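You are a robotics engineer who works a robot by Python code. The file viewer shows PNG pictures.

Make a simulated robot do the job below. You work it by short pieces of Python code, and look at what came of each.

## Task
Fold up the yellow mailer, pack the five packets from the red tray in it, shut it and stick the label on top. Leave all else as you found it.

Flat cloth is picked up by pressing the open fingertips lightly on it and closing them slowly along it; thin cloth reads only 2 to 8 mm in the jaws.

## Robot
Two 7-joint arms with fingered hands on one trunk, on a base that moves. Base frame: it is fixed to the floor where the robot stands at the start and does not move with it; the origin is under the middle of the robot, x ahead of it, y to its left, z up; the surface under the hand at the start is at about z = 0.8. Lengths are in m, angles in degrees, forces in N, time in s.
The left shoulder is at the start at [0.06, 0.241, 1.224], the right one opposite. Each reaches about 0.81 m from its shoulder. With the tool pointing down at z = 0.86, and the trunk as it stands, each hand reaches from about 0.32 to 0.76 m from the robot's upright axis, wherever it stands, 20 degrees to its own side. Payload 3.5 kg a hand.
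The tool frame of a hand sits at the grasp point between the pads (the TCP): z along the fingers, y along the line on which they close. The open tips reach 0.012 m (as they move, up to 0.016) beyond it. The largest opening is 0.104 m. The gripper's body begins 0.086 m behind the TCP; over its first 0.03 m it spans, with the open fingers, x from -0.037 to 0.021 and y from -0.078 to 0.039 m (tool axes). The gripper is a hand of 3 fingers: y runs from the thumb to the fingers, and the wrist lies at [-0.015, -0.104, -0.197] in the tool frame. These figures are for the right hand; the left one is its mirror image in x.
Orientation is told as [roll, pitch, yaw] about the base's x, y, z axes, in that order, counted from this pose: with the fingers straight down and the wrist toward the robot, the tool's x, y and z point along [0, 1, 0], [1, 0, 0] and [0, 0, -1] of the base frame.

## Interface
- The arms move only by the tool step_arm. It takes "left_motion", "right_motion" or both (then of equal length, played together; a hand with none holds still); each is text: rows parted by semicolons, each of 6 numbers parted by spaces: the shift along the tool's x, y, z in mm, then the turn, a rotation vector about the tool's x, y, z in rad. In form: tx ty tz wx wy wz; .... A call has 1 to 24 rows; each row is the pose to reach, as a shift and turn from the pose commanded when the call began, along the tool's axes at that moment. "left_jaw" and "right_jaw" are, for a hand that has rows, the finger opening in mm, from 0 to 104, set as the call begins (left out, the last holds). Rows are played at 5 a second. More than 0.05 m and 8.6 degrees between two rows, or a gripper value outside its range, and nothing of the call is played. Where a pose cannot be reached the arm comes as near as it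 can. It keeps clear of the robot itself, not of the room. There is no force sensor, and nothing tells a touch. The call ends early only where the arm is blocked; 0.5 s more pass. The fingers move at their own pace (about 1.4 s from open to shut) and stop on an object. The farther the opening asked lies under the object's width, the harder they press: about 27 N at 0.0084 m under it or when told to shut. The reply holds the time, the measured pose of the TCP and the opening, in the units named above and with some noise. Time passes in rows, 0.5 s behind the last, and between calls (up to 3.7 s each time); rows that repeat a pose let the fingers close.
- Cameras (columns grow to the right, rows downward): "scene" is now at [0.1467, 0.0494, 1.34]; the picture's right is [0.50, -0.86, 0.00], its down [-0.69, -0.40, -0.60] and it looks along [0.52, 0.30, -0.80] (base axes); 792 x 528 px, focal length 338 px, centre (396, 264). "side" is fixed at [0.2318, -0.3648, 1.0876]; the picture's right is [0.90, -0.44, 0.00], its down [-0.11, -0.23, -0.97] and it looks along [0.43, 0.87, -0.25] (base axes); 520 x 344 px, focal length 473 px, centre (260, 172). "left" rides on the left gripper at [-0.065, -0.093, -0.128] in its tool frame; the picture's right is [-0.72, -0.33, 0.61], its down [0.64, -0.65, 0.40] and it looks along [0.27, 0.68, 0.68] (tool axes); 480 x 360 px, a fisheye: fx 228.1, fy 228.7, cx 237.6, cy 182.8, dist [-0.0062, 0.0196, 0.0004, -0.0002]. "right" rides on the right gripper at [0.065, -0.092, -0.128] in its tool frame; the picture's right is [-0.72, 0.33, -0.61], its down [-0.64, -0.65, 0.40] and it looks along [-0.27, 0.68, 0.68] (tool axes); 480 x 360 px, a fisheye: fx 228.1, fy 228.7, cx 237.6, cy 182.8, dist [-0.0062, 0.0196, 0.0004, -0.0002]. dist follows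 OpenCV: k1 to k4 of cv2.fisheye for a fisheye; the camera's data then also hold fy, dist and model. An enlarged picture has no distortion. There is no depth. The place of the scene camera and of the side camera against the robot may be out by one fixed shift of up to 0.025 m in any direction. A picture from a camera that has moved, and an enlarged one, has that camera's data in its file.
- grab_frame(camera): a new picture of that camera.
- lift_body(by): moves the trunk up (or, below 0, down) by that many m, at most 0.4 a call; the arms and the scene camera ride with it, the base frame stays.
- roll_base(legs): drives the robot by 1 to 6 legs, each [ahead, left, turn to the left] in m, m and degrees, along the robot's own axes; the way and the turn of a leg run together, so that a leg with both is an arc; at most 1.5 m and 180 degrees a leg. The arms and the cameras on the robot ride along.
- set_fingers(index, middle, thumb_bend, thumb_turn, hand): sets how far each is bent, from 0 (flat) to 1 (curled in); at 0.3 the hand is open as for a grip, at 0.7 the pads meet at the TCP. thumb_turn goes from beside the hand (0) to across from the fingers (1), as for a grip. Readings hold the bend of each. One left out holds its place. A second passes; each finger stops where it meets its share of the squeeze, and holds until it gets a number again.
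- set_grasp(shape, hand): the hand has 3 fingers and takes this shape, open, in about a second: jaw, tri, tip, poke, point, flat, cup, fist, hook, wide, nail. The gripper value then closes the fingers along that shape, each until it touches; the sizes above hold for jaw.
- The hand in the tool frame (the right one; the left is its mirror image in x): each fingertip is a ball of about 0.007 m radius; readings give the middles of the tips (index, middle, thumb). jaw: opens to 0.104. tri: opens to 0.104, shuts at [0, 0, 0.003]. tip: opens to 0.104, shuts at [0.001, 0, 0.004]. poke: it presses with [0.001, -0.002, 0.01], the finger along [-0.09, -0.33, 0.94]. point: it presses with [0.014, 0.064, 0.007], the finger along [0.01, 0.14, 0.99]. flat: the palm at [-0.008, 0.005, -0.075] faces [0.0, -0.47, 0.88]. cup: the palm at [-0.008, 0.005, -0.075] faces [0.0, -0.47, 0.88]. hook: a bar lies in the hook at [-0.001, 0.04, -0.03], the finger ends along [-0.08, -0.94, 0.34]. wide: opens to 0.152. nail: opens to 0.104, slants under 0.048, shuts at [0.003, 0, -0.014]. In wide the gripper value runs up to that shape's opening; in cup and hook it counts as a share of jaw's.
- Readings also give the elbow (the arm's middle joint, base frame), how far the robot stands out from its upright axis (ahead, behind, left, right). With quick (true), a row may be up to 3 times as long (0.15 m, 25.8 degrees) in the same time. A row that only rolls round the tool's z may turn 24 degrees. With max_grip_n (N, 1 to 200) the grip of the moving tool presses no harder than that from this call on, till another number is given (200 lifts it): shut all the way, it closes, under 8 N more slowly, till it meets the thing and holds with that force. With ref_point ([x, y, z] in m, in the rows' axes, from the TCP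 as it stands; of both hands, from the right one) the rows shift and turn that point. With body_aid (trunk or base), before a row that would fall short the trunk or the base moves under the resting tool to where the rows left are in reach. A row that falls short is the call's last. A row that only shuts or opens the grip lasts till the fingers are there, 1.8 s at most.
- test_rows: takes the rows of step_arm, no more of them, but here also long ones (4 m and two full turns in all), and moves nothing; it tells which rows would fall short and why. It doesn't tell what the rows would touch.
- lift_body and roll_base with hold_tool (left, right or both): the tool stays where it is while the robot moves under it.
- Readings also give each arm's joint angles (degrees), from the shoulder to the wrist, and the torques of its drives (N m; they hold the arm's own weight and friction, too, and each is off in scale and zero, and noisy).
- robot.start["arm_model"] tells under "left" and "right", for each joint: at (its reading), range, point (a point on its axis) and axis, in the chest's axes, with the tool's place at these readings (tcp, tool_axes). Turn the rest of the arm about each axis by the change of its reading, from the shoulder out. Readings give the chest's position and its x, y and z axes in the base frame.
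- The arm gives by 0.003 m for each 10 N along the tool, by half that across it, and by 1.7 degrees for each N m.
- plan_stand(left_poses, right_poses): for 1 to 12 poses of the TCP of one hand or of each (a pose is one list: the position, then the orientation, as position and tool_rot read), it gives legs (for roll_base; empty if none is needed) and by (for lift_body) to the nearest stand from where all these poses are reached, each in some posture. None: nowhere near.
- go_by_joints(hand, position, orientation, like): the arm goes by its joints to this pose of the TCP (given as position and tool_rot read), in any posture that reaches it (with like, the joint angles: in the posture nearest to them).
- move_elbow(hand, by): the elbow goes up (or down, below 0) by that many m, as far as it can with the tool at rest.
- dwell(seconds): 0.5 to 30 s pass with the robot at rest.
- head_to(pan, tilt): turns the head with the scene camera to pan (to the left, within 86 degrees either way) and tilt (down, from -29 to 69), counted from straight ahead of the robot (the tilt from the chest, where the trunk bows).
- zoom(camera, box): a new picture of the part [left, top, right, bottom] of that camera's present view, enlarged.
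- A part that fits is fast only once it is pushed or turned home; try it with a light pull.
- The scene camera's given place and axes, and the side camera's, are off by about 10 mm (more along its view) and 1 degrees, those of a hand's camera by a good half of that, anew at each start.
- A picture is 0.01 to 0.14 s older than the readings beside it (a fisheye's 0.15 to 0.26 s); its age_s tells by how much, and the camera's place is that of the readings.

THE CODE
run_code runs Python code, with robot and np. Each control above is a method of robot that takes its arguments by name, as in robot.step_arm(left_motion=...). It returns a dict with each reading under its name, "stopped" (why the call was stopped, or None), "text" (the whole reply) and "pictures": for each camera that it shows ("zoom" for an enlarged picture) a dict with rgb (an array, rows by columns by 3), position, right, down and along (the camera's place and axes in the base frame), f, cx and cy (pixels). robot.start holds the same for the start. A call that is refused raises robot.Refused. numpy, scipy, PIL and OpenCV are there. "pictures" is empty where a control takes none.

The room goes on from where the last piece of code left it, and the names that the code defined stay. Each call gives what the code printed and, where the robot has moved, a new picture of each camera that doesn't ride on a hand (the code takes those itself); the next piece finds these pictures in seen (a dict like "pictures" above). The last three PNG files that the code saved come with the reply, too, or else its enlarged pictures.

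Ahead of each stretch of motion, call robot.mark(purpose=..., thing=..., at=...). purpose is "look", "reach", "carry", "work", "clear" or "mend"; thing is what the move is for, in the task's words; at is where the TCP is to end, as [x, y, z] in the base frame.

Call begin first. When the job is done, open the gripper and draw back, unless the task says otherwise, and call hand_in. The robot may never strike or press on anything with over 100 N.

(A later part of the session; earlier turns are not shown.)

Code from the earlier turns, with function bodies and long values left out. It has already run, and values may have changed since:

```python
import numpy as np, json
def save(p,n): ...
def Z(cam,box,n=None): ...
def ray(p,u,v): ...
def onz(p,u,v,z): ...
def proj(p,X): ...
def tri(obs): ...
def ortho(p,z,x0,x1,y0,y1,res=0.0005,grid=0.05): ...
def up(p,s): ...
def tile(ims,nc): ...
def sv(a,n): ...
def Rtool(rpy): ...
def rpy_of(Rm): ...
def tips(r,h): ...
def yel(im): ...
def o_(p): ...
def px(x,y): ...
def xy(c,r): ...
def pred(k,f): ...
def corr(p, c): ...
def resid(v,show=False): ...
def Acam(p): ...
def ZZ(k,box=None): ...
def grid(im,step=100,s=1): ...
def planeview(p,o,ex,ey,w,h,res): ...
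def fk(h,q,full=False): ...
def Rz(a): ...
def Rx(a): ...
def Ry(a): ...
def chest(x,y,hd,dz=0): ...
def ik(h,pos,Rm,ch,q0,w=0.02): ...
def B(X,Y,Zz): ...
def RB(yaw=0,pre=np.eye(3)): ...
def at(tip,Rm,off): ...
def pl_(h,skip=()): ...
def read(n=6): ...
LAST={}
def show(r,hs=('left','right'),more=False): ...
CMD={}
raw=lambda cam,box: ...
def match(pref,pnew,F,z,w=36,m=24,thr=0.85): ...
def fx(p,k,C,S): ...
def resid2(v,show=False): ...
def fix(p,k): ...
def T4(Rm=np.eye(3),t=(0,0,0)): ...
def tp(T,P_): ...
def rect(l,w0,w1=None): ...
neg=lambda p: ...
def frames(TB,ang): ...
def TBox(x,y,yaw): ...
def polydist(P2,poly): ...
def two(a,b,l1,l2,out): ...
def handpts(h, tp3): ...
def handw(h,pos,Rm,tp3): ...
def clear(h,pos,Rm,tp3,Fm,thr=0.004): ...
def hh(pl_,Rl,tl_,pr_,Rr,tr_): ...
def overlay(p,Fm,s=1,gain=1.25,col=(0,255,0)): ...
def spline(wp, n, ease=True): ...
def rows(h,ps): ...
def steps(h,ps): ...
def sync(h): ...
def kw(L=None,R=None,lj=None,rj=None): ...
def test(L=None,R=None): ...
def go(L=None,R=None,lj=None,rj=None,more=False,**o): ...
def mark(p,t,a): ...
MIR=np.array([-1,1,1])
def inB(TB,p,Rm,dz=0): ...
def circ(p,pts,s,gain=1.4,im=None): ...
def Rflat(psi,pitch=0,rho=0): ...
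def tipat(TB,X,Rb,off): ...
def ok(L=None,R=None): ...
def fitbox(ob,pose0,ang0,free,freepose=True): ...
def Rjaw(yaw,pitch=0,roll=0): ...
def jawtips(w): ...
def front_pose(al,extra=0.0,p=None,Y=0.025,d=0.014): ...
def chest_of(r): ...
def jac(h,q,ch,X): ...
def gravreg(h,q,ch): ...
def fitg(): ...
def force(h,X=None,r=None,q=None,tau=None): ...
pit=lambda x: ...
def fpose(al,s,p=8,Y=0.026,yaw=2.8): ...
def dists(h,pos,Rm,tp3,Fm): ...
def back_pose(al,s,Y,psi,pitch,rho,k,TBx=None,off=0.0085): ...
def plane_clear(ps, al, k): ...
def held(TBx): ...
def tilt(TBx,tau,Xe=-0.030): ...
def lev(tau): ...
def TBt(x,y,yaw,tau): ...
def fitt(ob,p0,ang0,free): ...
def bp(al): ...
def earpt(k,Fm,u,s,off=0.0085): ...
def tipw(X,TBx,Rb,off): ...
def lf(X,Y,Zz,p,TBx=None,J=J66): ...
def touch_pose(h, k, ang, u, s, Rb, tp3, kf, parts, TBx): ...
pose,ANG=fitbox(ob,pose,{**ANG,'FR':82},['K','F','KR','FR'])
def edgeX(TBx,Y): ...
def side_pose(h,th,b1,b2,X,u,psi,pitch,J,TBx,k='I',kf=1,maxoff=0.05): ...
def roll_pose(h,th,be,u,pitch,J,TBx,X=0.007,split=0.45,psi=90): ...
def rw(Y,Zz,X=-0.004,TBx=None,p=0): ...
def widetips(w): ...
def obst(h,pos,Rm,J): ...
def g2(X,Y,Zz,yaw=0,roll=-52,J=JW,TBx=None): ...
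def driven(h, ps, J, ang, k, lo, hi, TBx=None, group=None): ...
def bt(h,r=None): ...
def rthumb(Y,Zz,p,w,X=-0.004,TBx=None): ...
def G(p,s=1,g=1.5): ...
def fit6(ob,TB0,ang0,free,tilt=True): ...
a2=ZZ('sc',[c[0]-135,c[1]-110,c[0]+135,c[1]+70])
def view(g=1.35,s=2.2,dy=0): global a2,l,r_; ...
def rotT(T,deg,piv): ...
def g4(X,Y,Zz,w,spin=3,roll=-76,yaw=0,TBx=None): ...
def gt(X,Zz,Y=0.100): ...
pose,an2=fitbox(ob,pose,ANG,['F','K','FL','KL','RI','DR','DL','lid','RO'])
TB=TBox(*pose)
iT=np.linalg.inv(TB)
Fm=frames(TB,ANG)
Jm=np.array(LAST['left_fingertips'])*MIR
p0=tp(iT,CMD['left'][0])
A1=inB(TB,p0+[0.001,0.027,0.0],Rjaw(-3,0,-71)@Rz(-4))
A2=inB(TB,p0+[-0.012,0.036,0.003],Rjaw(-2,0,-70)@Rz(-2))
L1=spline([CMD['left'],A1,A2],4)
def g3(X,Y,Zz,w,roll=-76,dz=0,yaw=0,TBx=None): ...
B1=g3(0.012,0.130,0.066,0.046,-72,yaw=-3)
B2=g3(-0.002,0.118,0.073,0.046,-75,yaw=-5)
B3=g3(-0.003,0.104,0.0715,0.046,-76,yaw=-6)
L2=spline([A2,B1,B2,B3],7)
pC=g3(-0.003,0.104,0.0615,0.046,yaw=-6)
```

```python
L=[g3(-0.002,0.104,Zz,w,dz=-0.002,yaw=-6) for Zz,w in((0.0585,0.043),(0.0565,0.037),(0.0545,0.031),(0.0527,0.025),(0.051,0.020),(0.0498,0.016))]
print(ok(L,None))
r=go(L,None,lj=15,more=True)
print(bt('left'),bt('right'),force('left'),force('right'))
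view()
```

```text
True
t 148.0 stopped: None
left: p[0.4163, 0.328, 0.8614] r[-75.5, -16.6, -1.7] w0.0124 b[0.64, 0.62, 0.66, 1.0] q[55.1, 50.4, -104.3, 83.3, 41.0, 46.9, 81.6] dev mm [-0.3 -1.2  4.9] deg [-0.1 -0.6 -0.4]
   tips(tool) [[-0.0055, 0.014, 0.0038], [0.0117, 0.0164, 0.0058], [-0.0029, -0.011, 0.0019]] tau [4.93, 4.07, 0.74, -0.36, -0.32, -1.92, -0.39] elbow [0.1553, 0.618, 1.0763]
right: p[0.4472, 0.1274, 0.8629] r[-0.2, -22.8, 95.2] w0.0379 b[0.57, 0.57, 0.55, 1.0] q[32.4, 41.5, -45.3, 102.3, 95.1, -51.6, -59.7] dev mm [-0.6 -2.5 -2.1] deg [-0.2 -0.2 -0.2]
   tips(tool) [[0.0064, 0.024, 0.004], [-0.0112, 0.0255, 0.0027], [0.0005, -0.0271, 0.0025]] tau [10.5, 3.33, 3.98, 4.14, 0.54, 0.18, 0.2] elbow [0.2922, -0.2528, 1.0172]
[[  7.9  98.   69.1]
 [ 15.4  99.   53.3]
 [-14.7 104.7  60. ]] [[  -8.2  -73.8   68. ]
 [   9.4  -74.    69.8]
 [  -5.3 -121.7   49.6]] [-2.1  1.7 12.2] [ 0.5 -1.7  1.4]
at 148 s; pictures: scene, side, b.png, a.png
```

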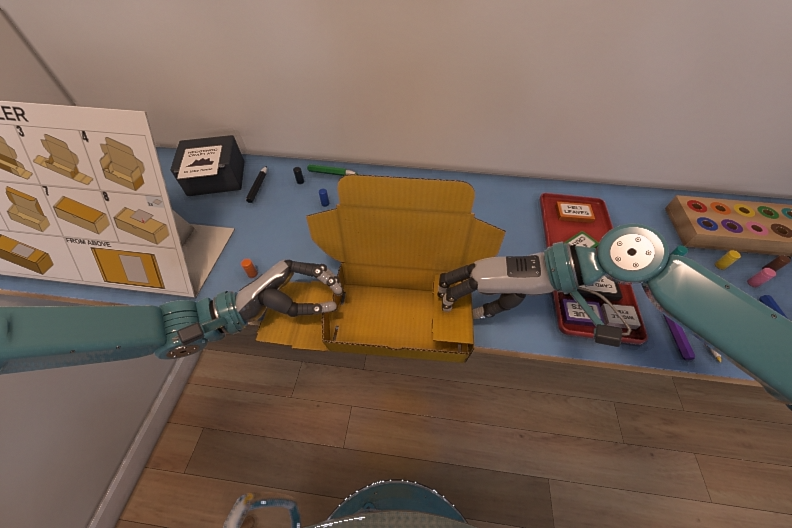

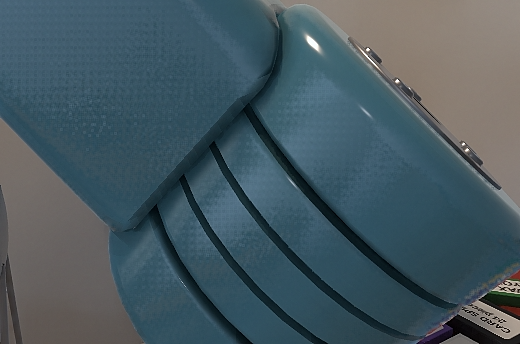

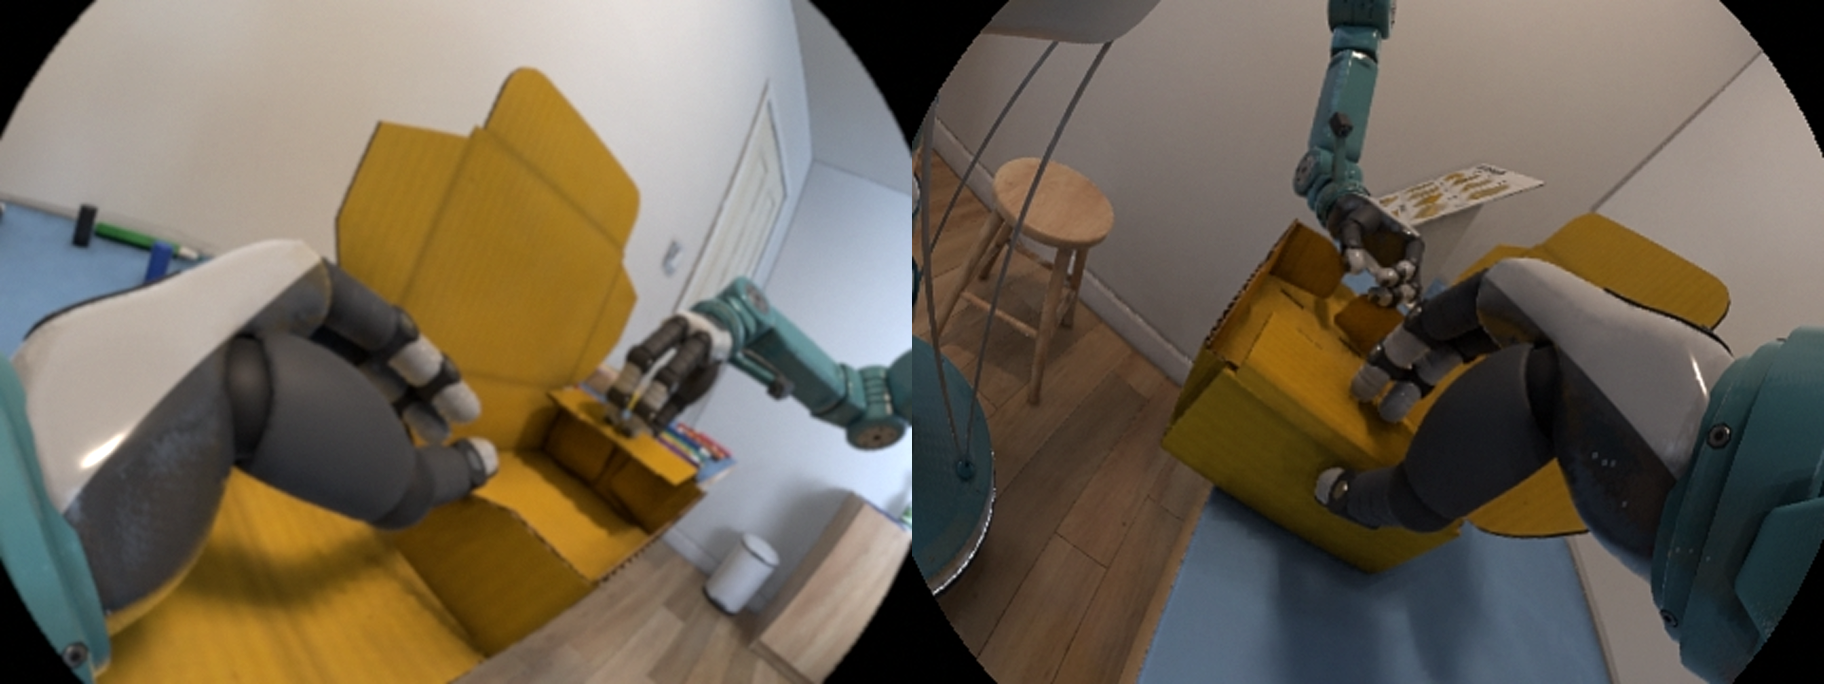

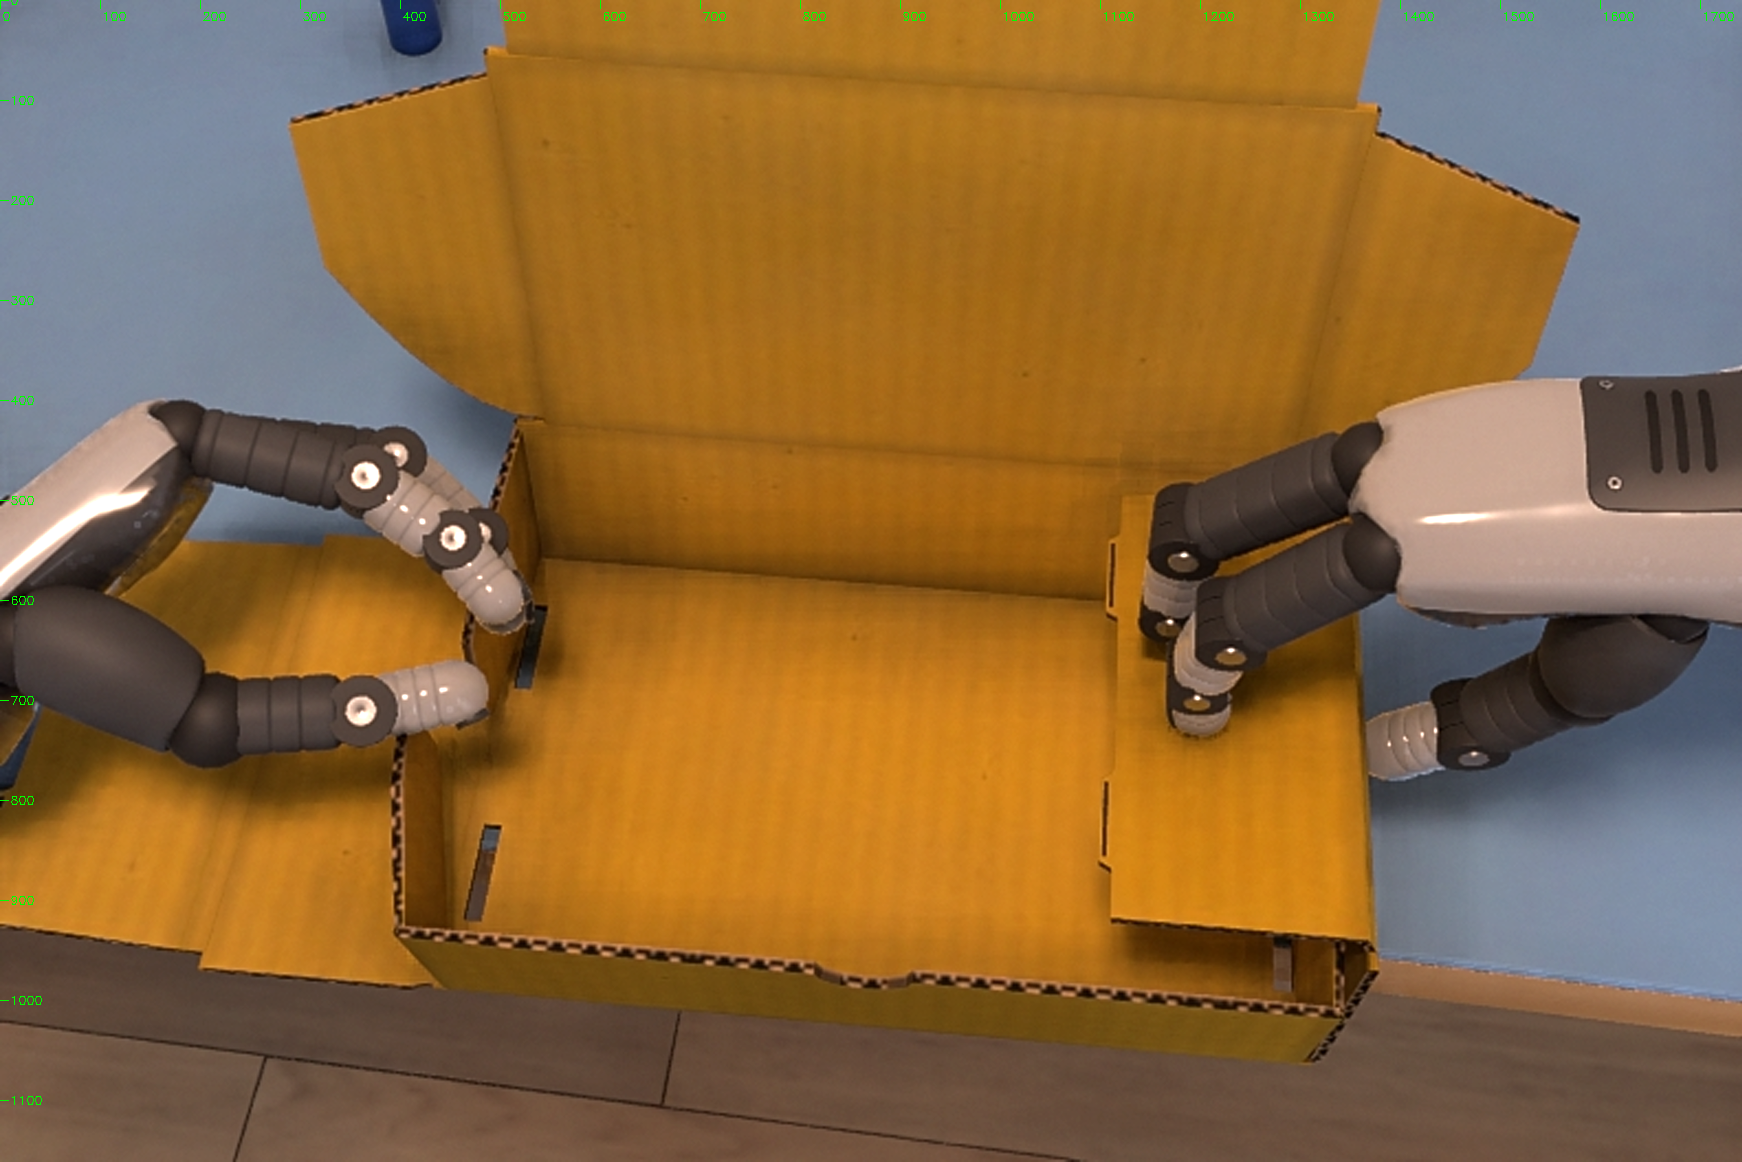

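```python
view()
zr=ZZ('R',[190,110,280,200]); z1=ZZ('sc',[295,270,375,335])
sv(tile([G(zr,1.9,1.9),G(z1,1.4,1.4)],2),'b.png')
```

```text
at 149 s; pictures: a.png
```

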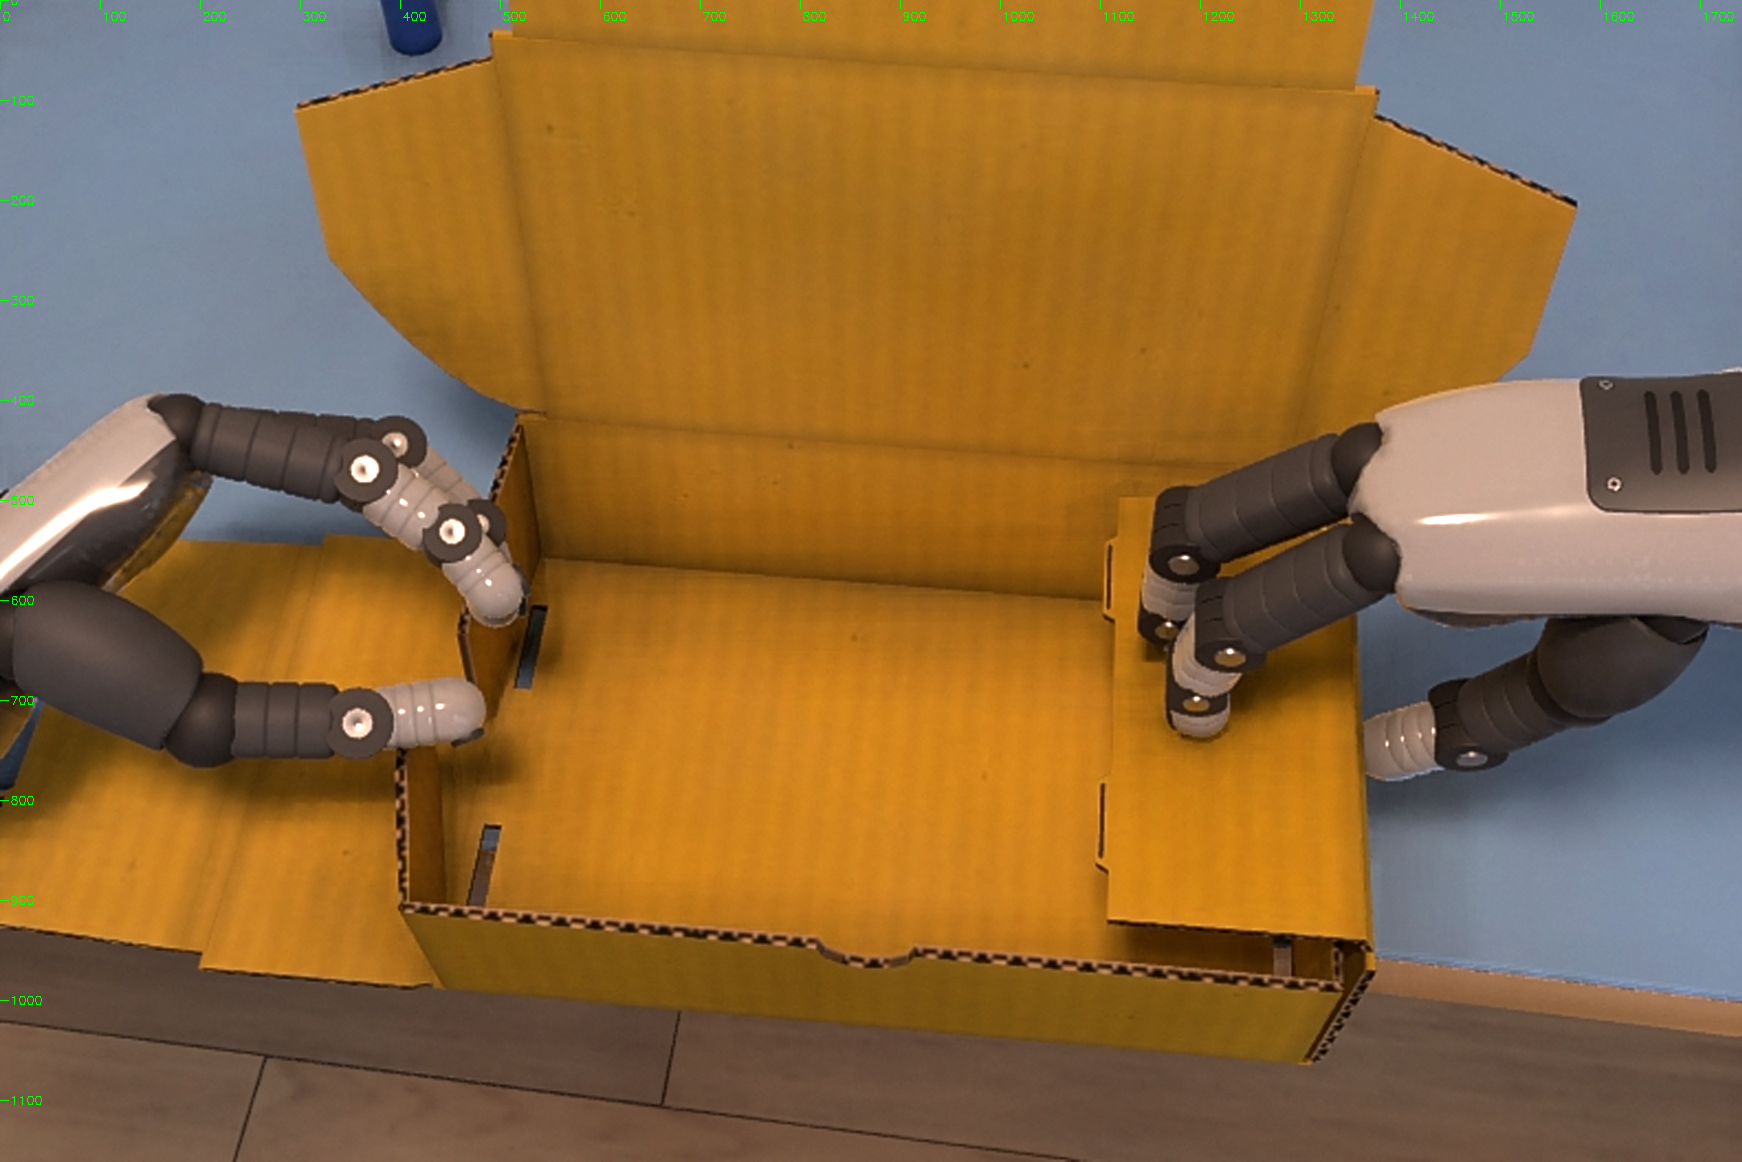

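```python
ob=[(a2,2.2,492,826,'base',(-0.021,0.101)),(a2,2.2,541,557,'base',(0.062,0.1045)),(a2,2.2,1341,986,'F',(0.057,0.1045,0)),(a2,2.2,402,907,'F',(0.057,-0.1045,0)),(a2,2.2,520,414,'K',(0.0575,0.1045,0)),
(a2,2.2,1108,919,'RI',(0.0545,-0.058,0)),(a2,2.2,1578,207,'DR',(0.0485,0.1)),(a2,2.2,200,968,'LO',(0.057,0.065)),(a2,2.2,296,110,'DL',(0.0485,-0.1)),(a2,2.2,1377,93,'lid',(0.124,-0.0965)),(a2,2.2,492,37,'lid',(0.124,0.0965)),(a2,2.2,1376,970,'RO',(0.057,-0.065,-0.0015)),(a2,2.2,463,627,'KL',(0.0595,-0.04,0)),(a2,2.2,324,535,'LO',(0.057,-0.065))]
pose,an2=fitbox(ob,pose,ANG,['F','K','KL','RI','DR','DL','lid','RO'])
ANG.update(an2); TB=TBox(*pose); iT=np.linalg.inv(TB); print(bt('left'),bt('right'))
zr=ZZ('R',[190,110,280,200]); z1=ZZ('sc',[295,270,375,335])
sv(tile([G(zr,1.9,1.9),G(z1,1.3,1.4)],2),'c.png')
```

```text
pose [0.4367 0.2252 8.5166] {'F': 84.4, 'FR': 98.0, 'FL': 74.7, 'K': 82.2, 'lid': 2.1, 'DR': 5.8, 'KR': 98.0, 'KL': 86.2, 'RO': 85.9, 'RS': 45.0, 'RI': 54.7, 'DL': 0.6, 'LO': 0.0} res [0.5 1.  0.6 0.3 0.3 0.7 1.3 1.3 0.2 1.1 0.3 0.9 0.2 1.6]
[[  6.1  97.6  69.1]
 [ 13.7  98.6  53.3]
 [-16.4 104.2  60. ]] [[  -9.1  -74.2   68. ]
 [   8.5  -74.4   69.8]
 [  -6.  -122.2   49.6]]
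at 149 s; pictures: none, as the robot has not moved
```

View /workdir/runs/start0/c.png

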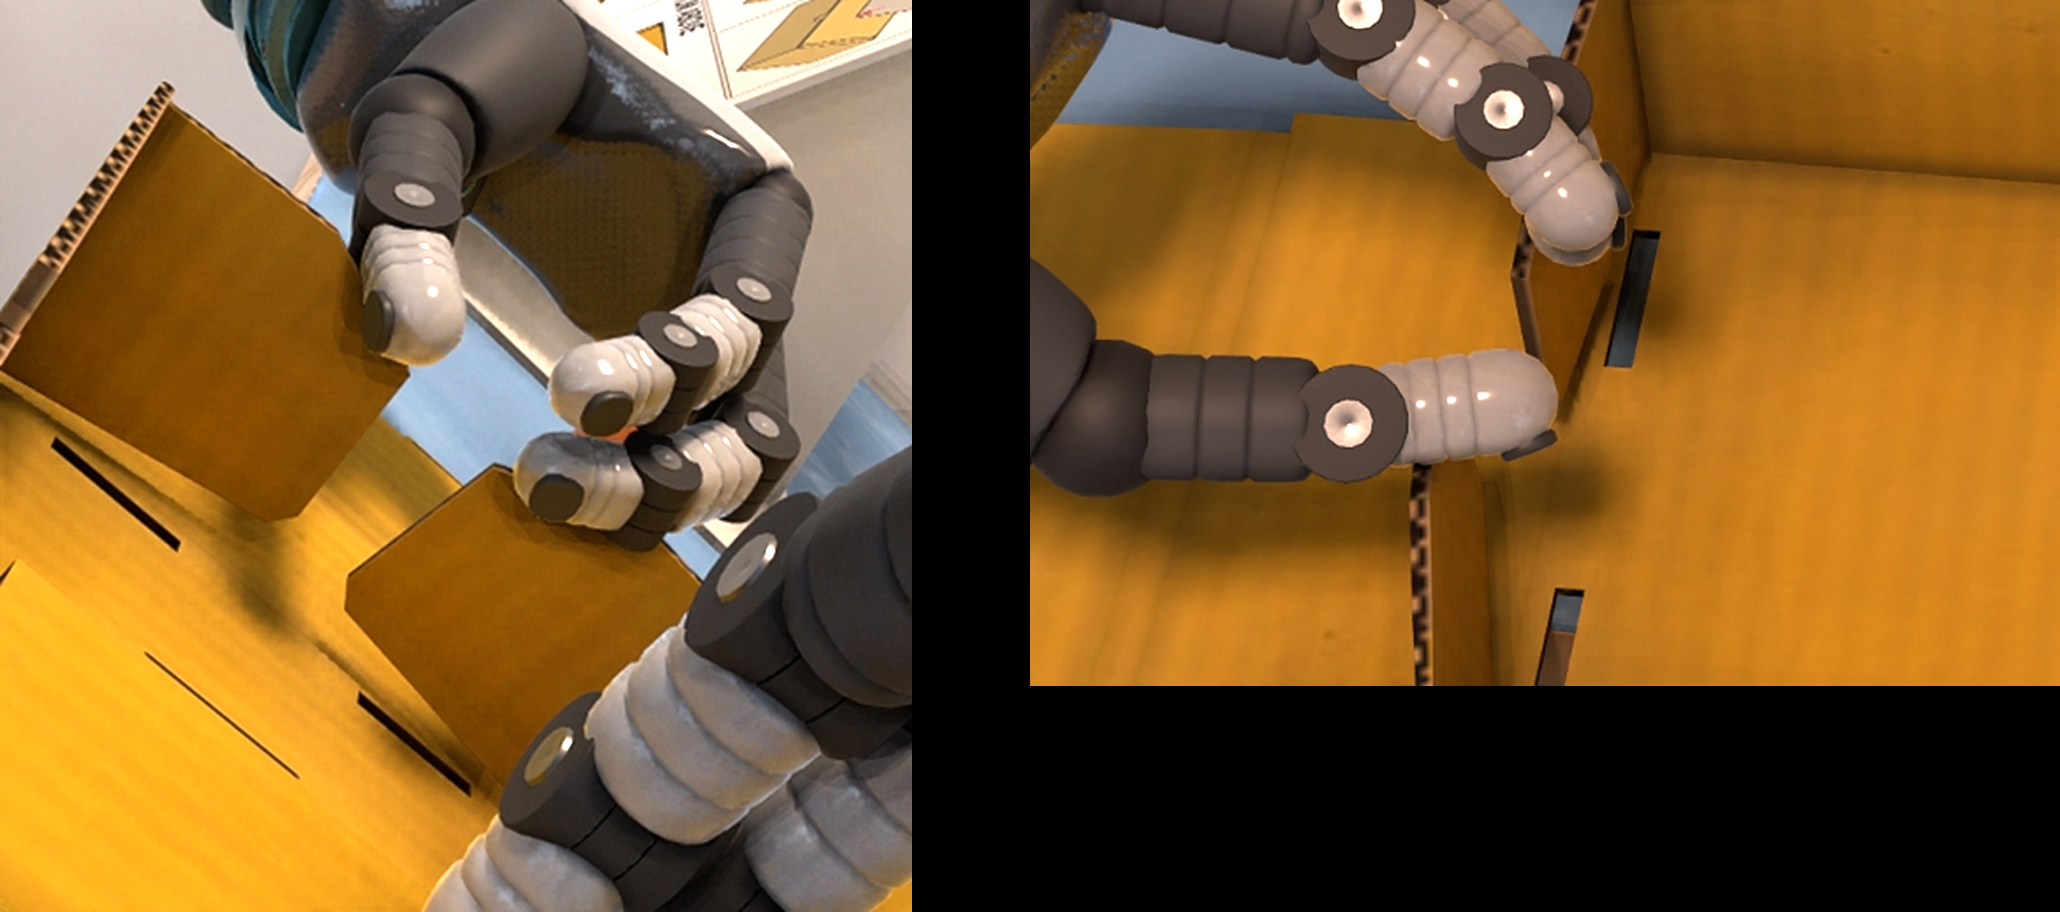

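```python
p0=CMD['left']; dn=lambda p,d:(p[0]+np.array([0,0,-d]),p[1])
mark('work','front and back walls of the yellow mailer',dn(p0,0.0065)[0])
r=go([dn(p0,0.002),dn(p0,0.004)],None); print(bt('left'),force('left'))
r=go([dn(p0,0.0058),dn(p0,0.0065),dn(p0,0.0065)],None,lj=3,more=True)
print(bt('left'),bt('right'),force('left'),force('right'))
view()
```

```text
t 149.9 stopped: None
left: p[0.4174, 0.3281, 0.862] r[-75.6, -16.9, -1.7] w0.014 b[0.64, 0.65, 0.65, 1.0] q[55.1, 50.0, -104.2, 82.7, 40.9, 47.4, 81.7] dev mm [ 0.8 -1.1  9.5] deg [-0.2 -0.9 -0.4]
right: p[0.4469, 0.1274, 0.8631] r[-0.2, -22.8, 95.3] w0.0363 b[0.57, 0.56, 0.56, 1.0] q[32.4, 41.5, -45.3, 102.3, 95.2, -51.7, -59.8] dev mm [-0.9 -2.5 -1.9] deg [-0.2 -0.2 -0.1]
[[  7.2  97.5  69.8]
 [ 11.3 100.7  54.8]
 [-17.8 104.   56.4]] [-1.   2.7 17.7]
t 151.0 stopped: None
left: p[0.4163, 0.3259, 0.8564] r[-75.4, -17.1, -1.7] w0.0042 b[0.71, 0.71, 0.72, 1.0] q[55.0, 49.2, -105.5, 81.4, 41.9, 48.5, 80.5] dev mm [-0.3 -3.3  6.4] deg [-0.  -1.1 -0.4]
   tips(tool) [[-0.0058, 0.0058, 0.0025], [0.0095, 0.0052, 0.001], [0.0002, -0.001, 0.0002]] tau [4.29, 4.48, 0.68, -1.87, 0.1, -2.49, -0.26] elbow [0.1597, 0.6141, 1.0726]
right: p[0.4469, 0.1273, 0.863] r[-0.2, -22.8, 95.2] w0.0371 b[0.57, 0.57, 0.55, 1.0] q[32.3, 41.4, -45.3, 102.0, 95.2, -51.6, -60.0] dev mm [-0.9 -2.6 -2. ] deg [-0.2 -0.2 -0.2]
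   tips(tool) [[0.0064, 0.024, 0.004], [-0.0112, 0.0248, 0.0037], [-0.0003, -0.0258, 0.0024]] tau [10.64, 3.53, 4.11, 3.83, 0.53, 0.21, 0.27] elbow [0.2908, -0.2502, 1.0172]
[[ -1.9  98.1  62.4]
 [  2.6 102.7  48.4]
 [ -6.1 102.7  55.4]] [[  -9.4  -74.3   68.1]
 [   8.2  -74.7   68.7]
 [  -5.4 -121.1   50.3]] [-4.2  0.3 14.3] [ 0.2 -1.2  1.3]
at 151 s; pictures: scene, side, b.png, a.png
```

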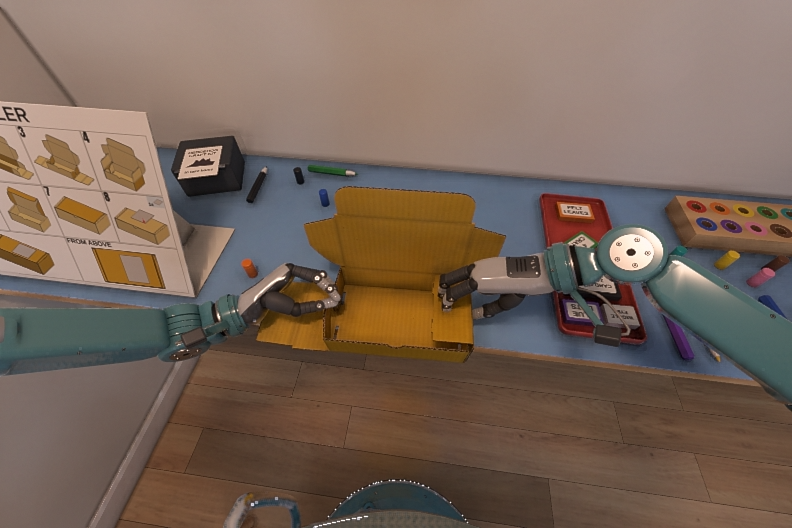

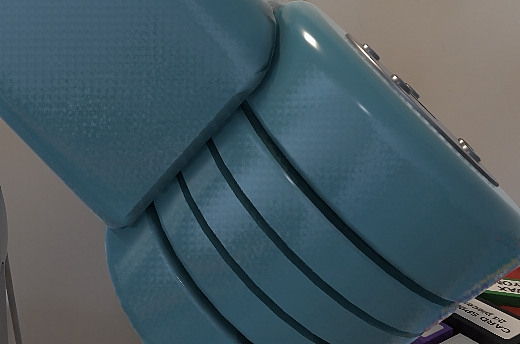

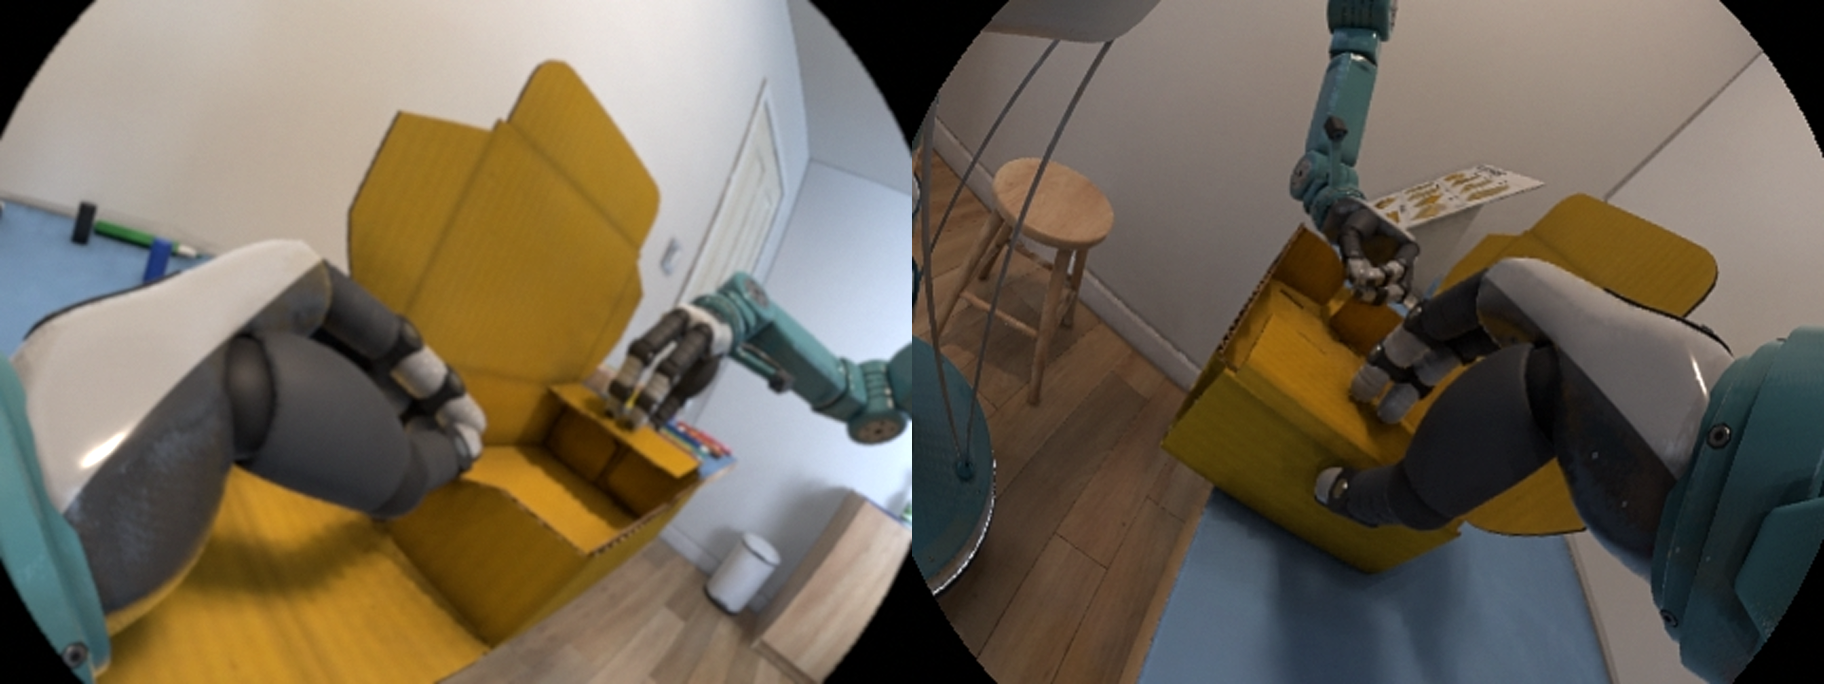

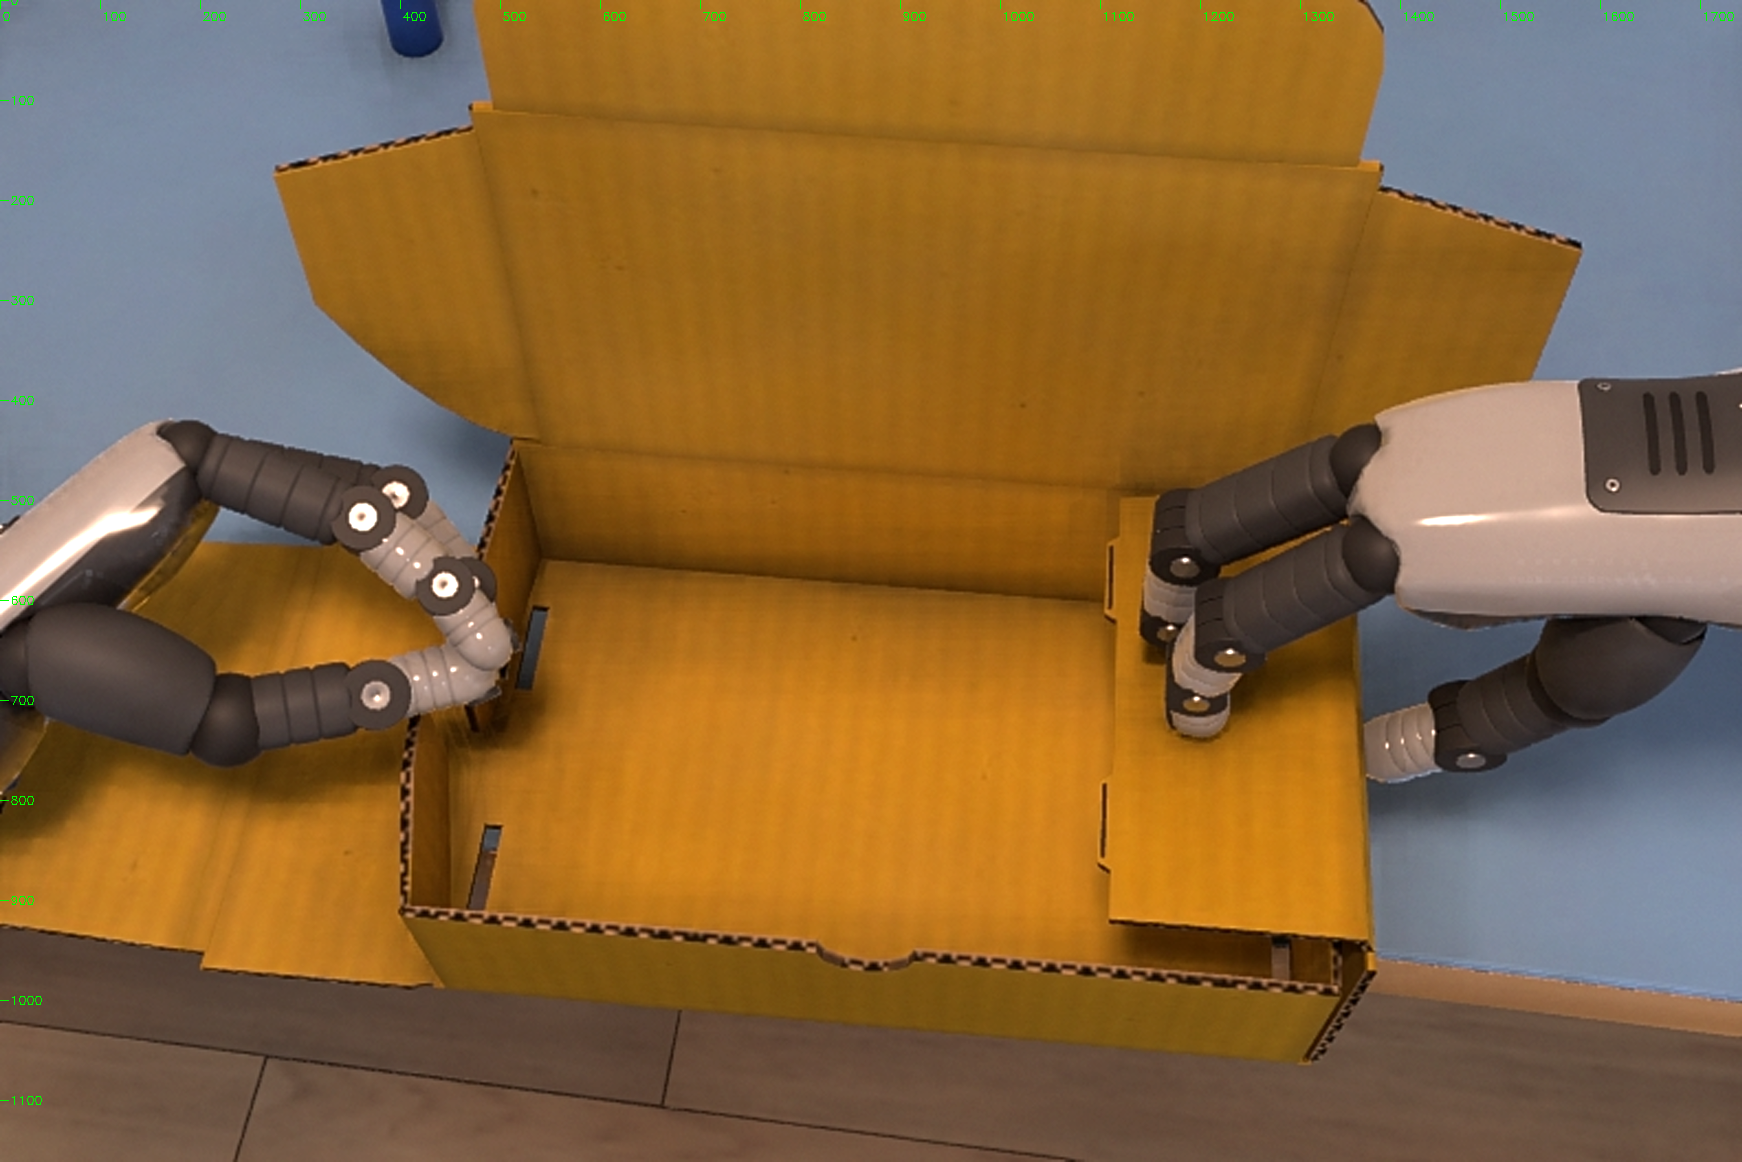

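```python
view()
zr=ZZ('R',[190,110,280,200]); sv(G(zr,1.9,1.9),'b.png')
```

```text
at 151 s; pictures: a.png, b.png
```

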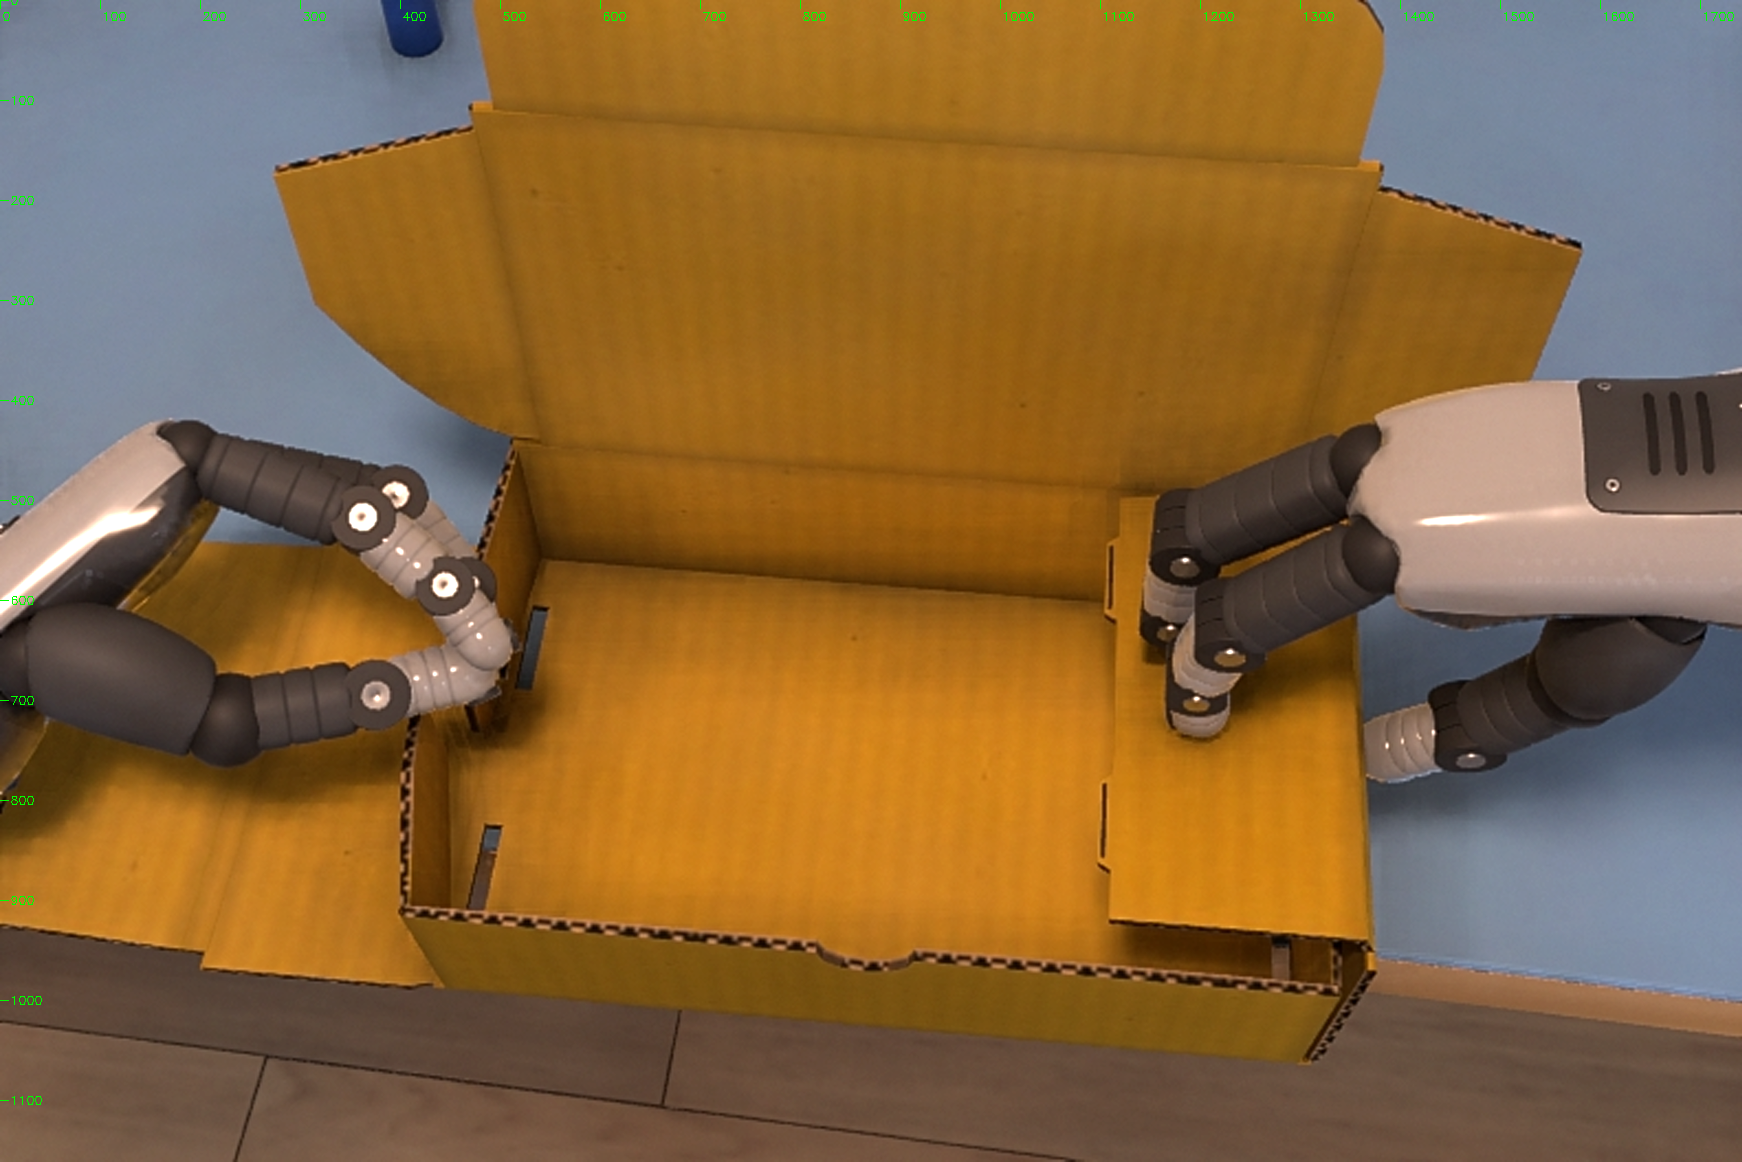

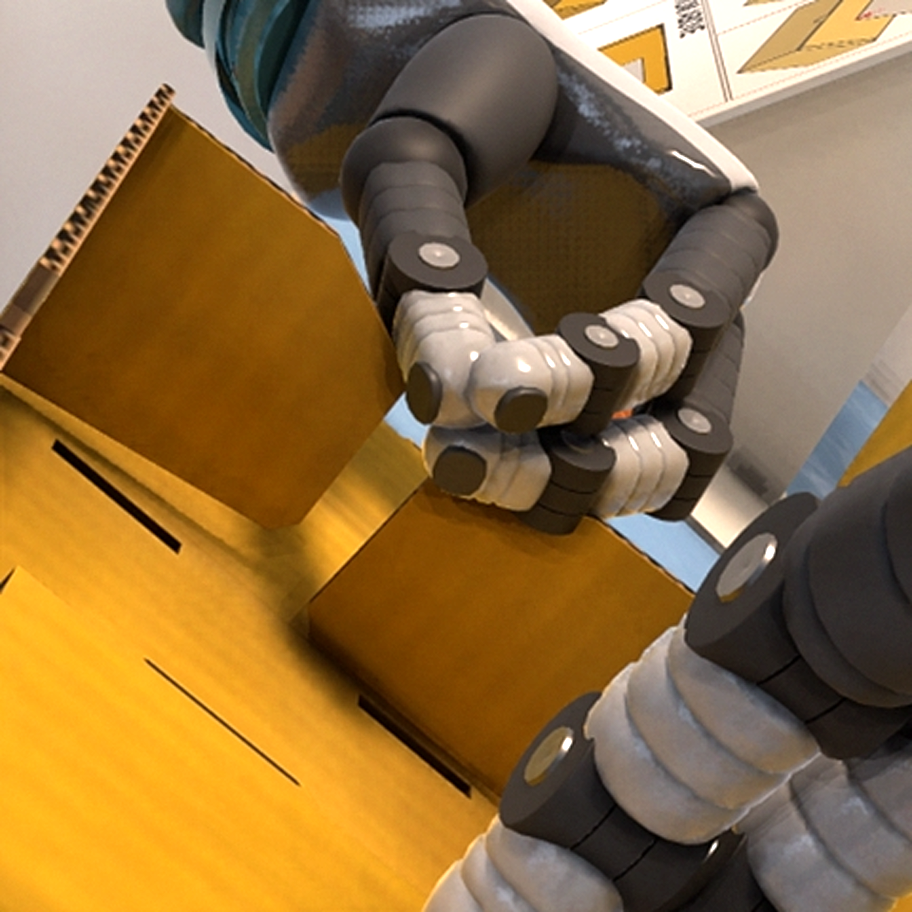

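```python
ANG.update(F=84,K=90.5)
def rr(Yf,Zf,Zt,Yt=-0.1160,X=-0.002,TBx=None,h='right'):
    # finger balls at (Yf,Zf), thumb ball at (Yt,Zt); returns pose, opening
    d=np.hypot(Yf-Yt,Zf-Zt); p=np.degrees(np.arctan2(Zf-Zt,Yf-Yt)); w=d-0.0152
    if h=='right': return tipat(TB if TBx is None else TBx,(X,Yt,Zt),Rjaw(90,p),jawtips(w)[2]),w,p
    return tipat(TB if TBx is None else TBx,(X,-Yt,Zt),Rjaw(-90,p),jawtips(w)[2]*MIR),w,p
def rt2(Zt,p,w,Yt=-0.1160,X=-0.002): return rthumb(Yt,Zt,p,w,X)
R=[rt2(0.0500,18,0.031),rt2(0.0495,11.5,0.031),rt2(0.048,5,0.031),rt2(0.0455,1,0.031),rt2(0.044,0,0.031)]
for p_ in R: print(np.round(np.array([tp(iT,p_[0]+p_[1]@j) for j in jawtips(0.031)])*1000,1).tolist(),clear('right',*p_,jawtips(0.031),{k:v for k,v in frames(TB,ANG).items() if k in('lid','DR','K','F','tuck')},0.01))
print(ok(None,R))
mark('work','right inner wall of the yellow mailer',R[-1][0])
r=go(None,R,rj=31,max_grip_n=20,more=True)
print(bt('left'),bt('right'),force('left'),force('right'))
view()
```

```text
[[-8.0, -71.9, 63.8], [9.0, -71.7, 63.0], [-2.0, -116.0, 50.0]] []
[[-8.0, -70.6, 58.2], [9.0, -70.5, 57.4], [-2.0, -116.0, 49.5]] []
[[-8.0, -69.9, 51.5], [9.0, -69.9, 50.7], [-2.0, -116.0, 48.0]] []
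[[-8.0, -69.8, 45.8], [9.0, -69.8, 45.0], [-2.0, -116.0, 45.5]] []
[[-8.0, -69.8, 43.5], [9.0, -69.8, 42.7], [-2.0, -116.0, 44.0]] []
True
t 152.5 stopped: None
left: p[0.4157, 0.3268, 0.8568] r[-75.4, -17.1, -1.7] w0.0033 b[0.69, 0.71, 0.72, 1.0] q[55.2, 49.2, -105.6, 81.4, 41.9, 48.5, 80.7] dev mm [-0.9 -2.4  6.8] deg [-0.  -1.1 -0.4]
   tips(tool) [[-0.0059, 0.0077, 0.0041], [0.0098, 0.0052, 0.0025], [-0.0009, -0.0028, 0.0004]] tau [3.6, 4.42, -0.21, -1.84, -0.23, -2.81, -0.42] elbow [0.1597, 0.6141, 1.0726]
right: p[0.4455, 0.1312, 0.8485] r[-0.1, 0.2, 98.5] w0.0282 b[0.63, 0.61, 0.58, 1.0] q[46.0, 35.5, -57.7, 103.1, 72.8, -65.8, -37.2] dev mm [-2.9 -2.4  1. ] deg [-0.2 -0.1 -0. ]
   tips(tool) [[0.0049, 0.0168, 0.0029], [-0.0117, 0.0194, 0.0023], [-0.0003, -0.0222, 0.0034]] tau [10.78, 0.06, 3.11, 3.72, 0.46, 1.0, 0.18] elbow [0.3398, -0.214, 1.0343]
[[ -0.8  97.2  63. ]
 [  2.1 102.3  48.2]
 [ -8.7 103.5  56.2]] [[ -10.1  -77.4   45. ]
 [   6.5  -74.9   45.7]
 [  -4.9 -116.5   44.7]] [-3.3  1.  16.2] [ 0.4 -5.9  5.4]
at 153 s; pictures: scene, side, b.png, a.png
```

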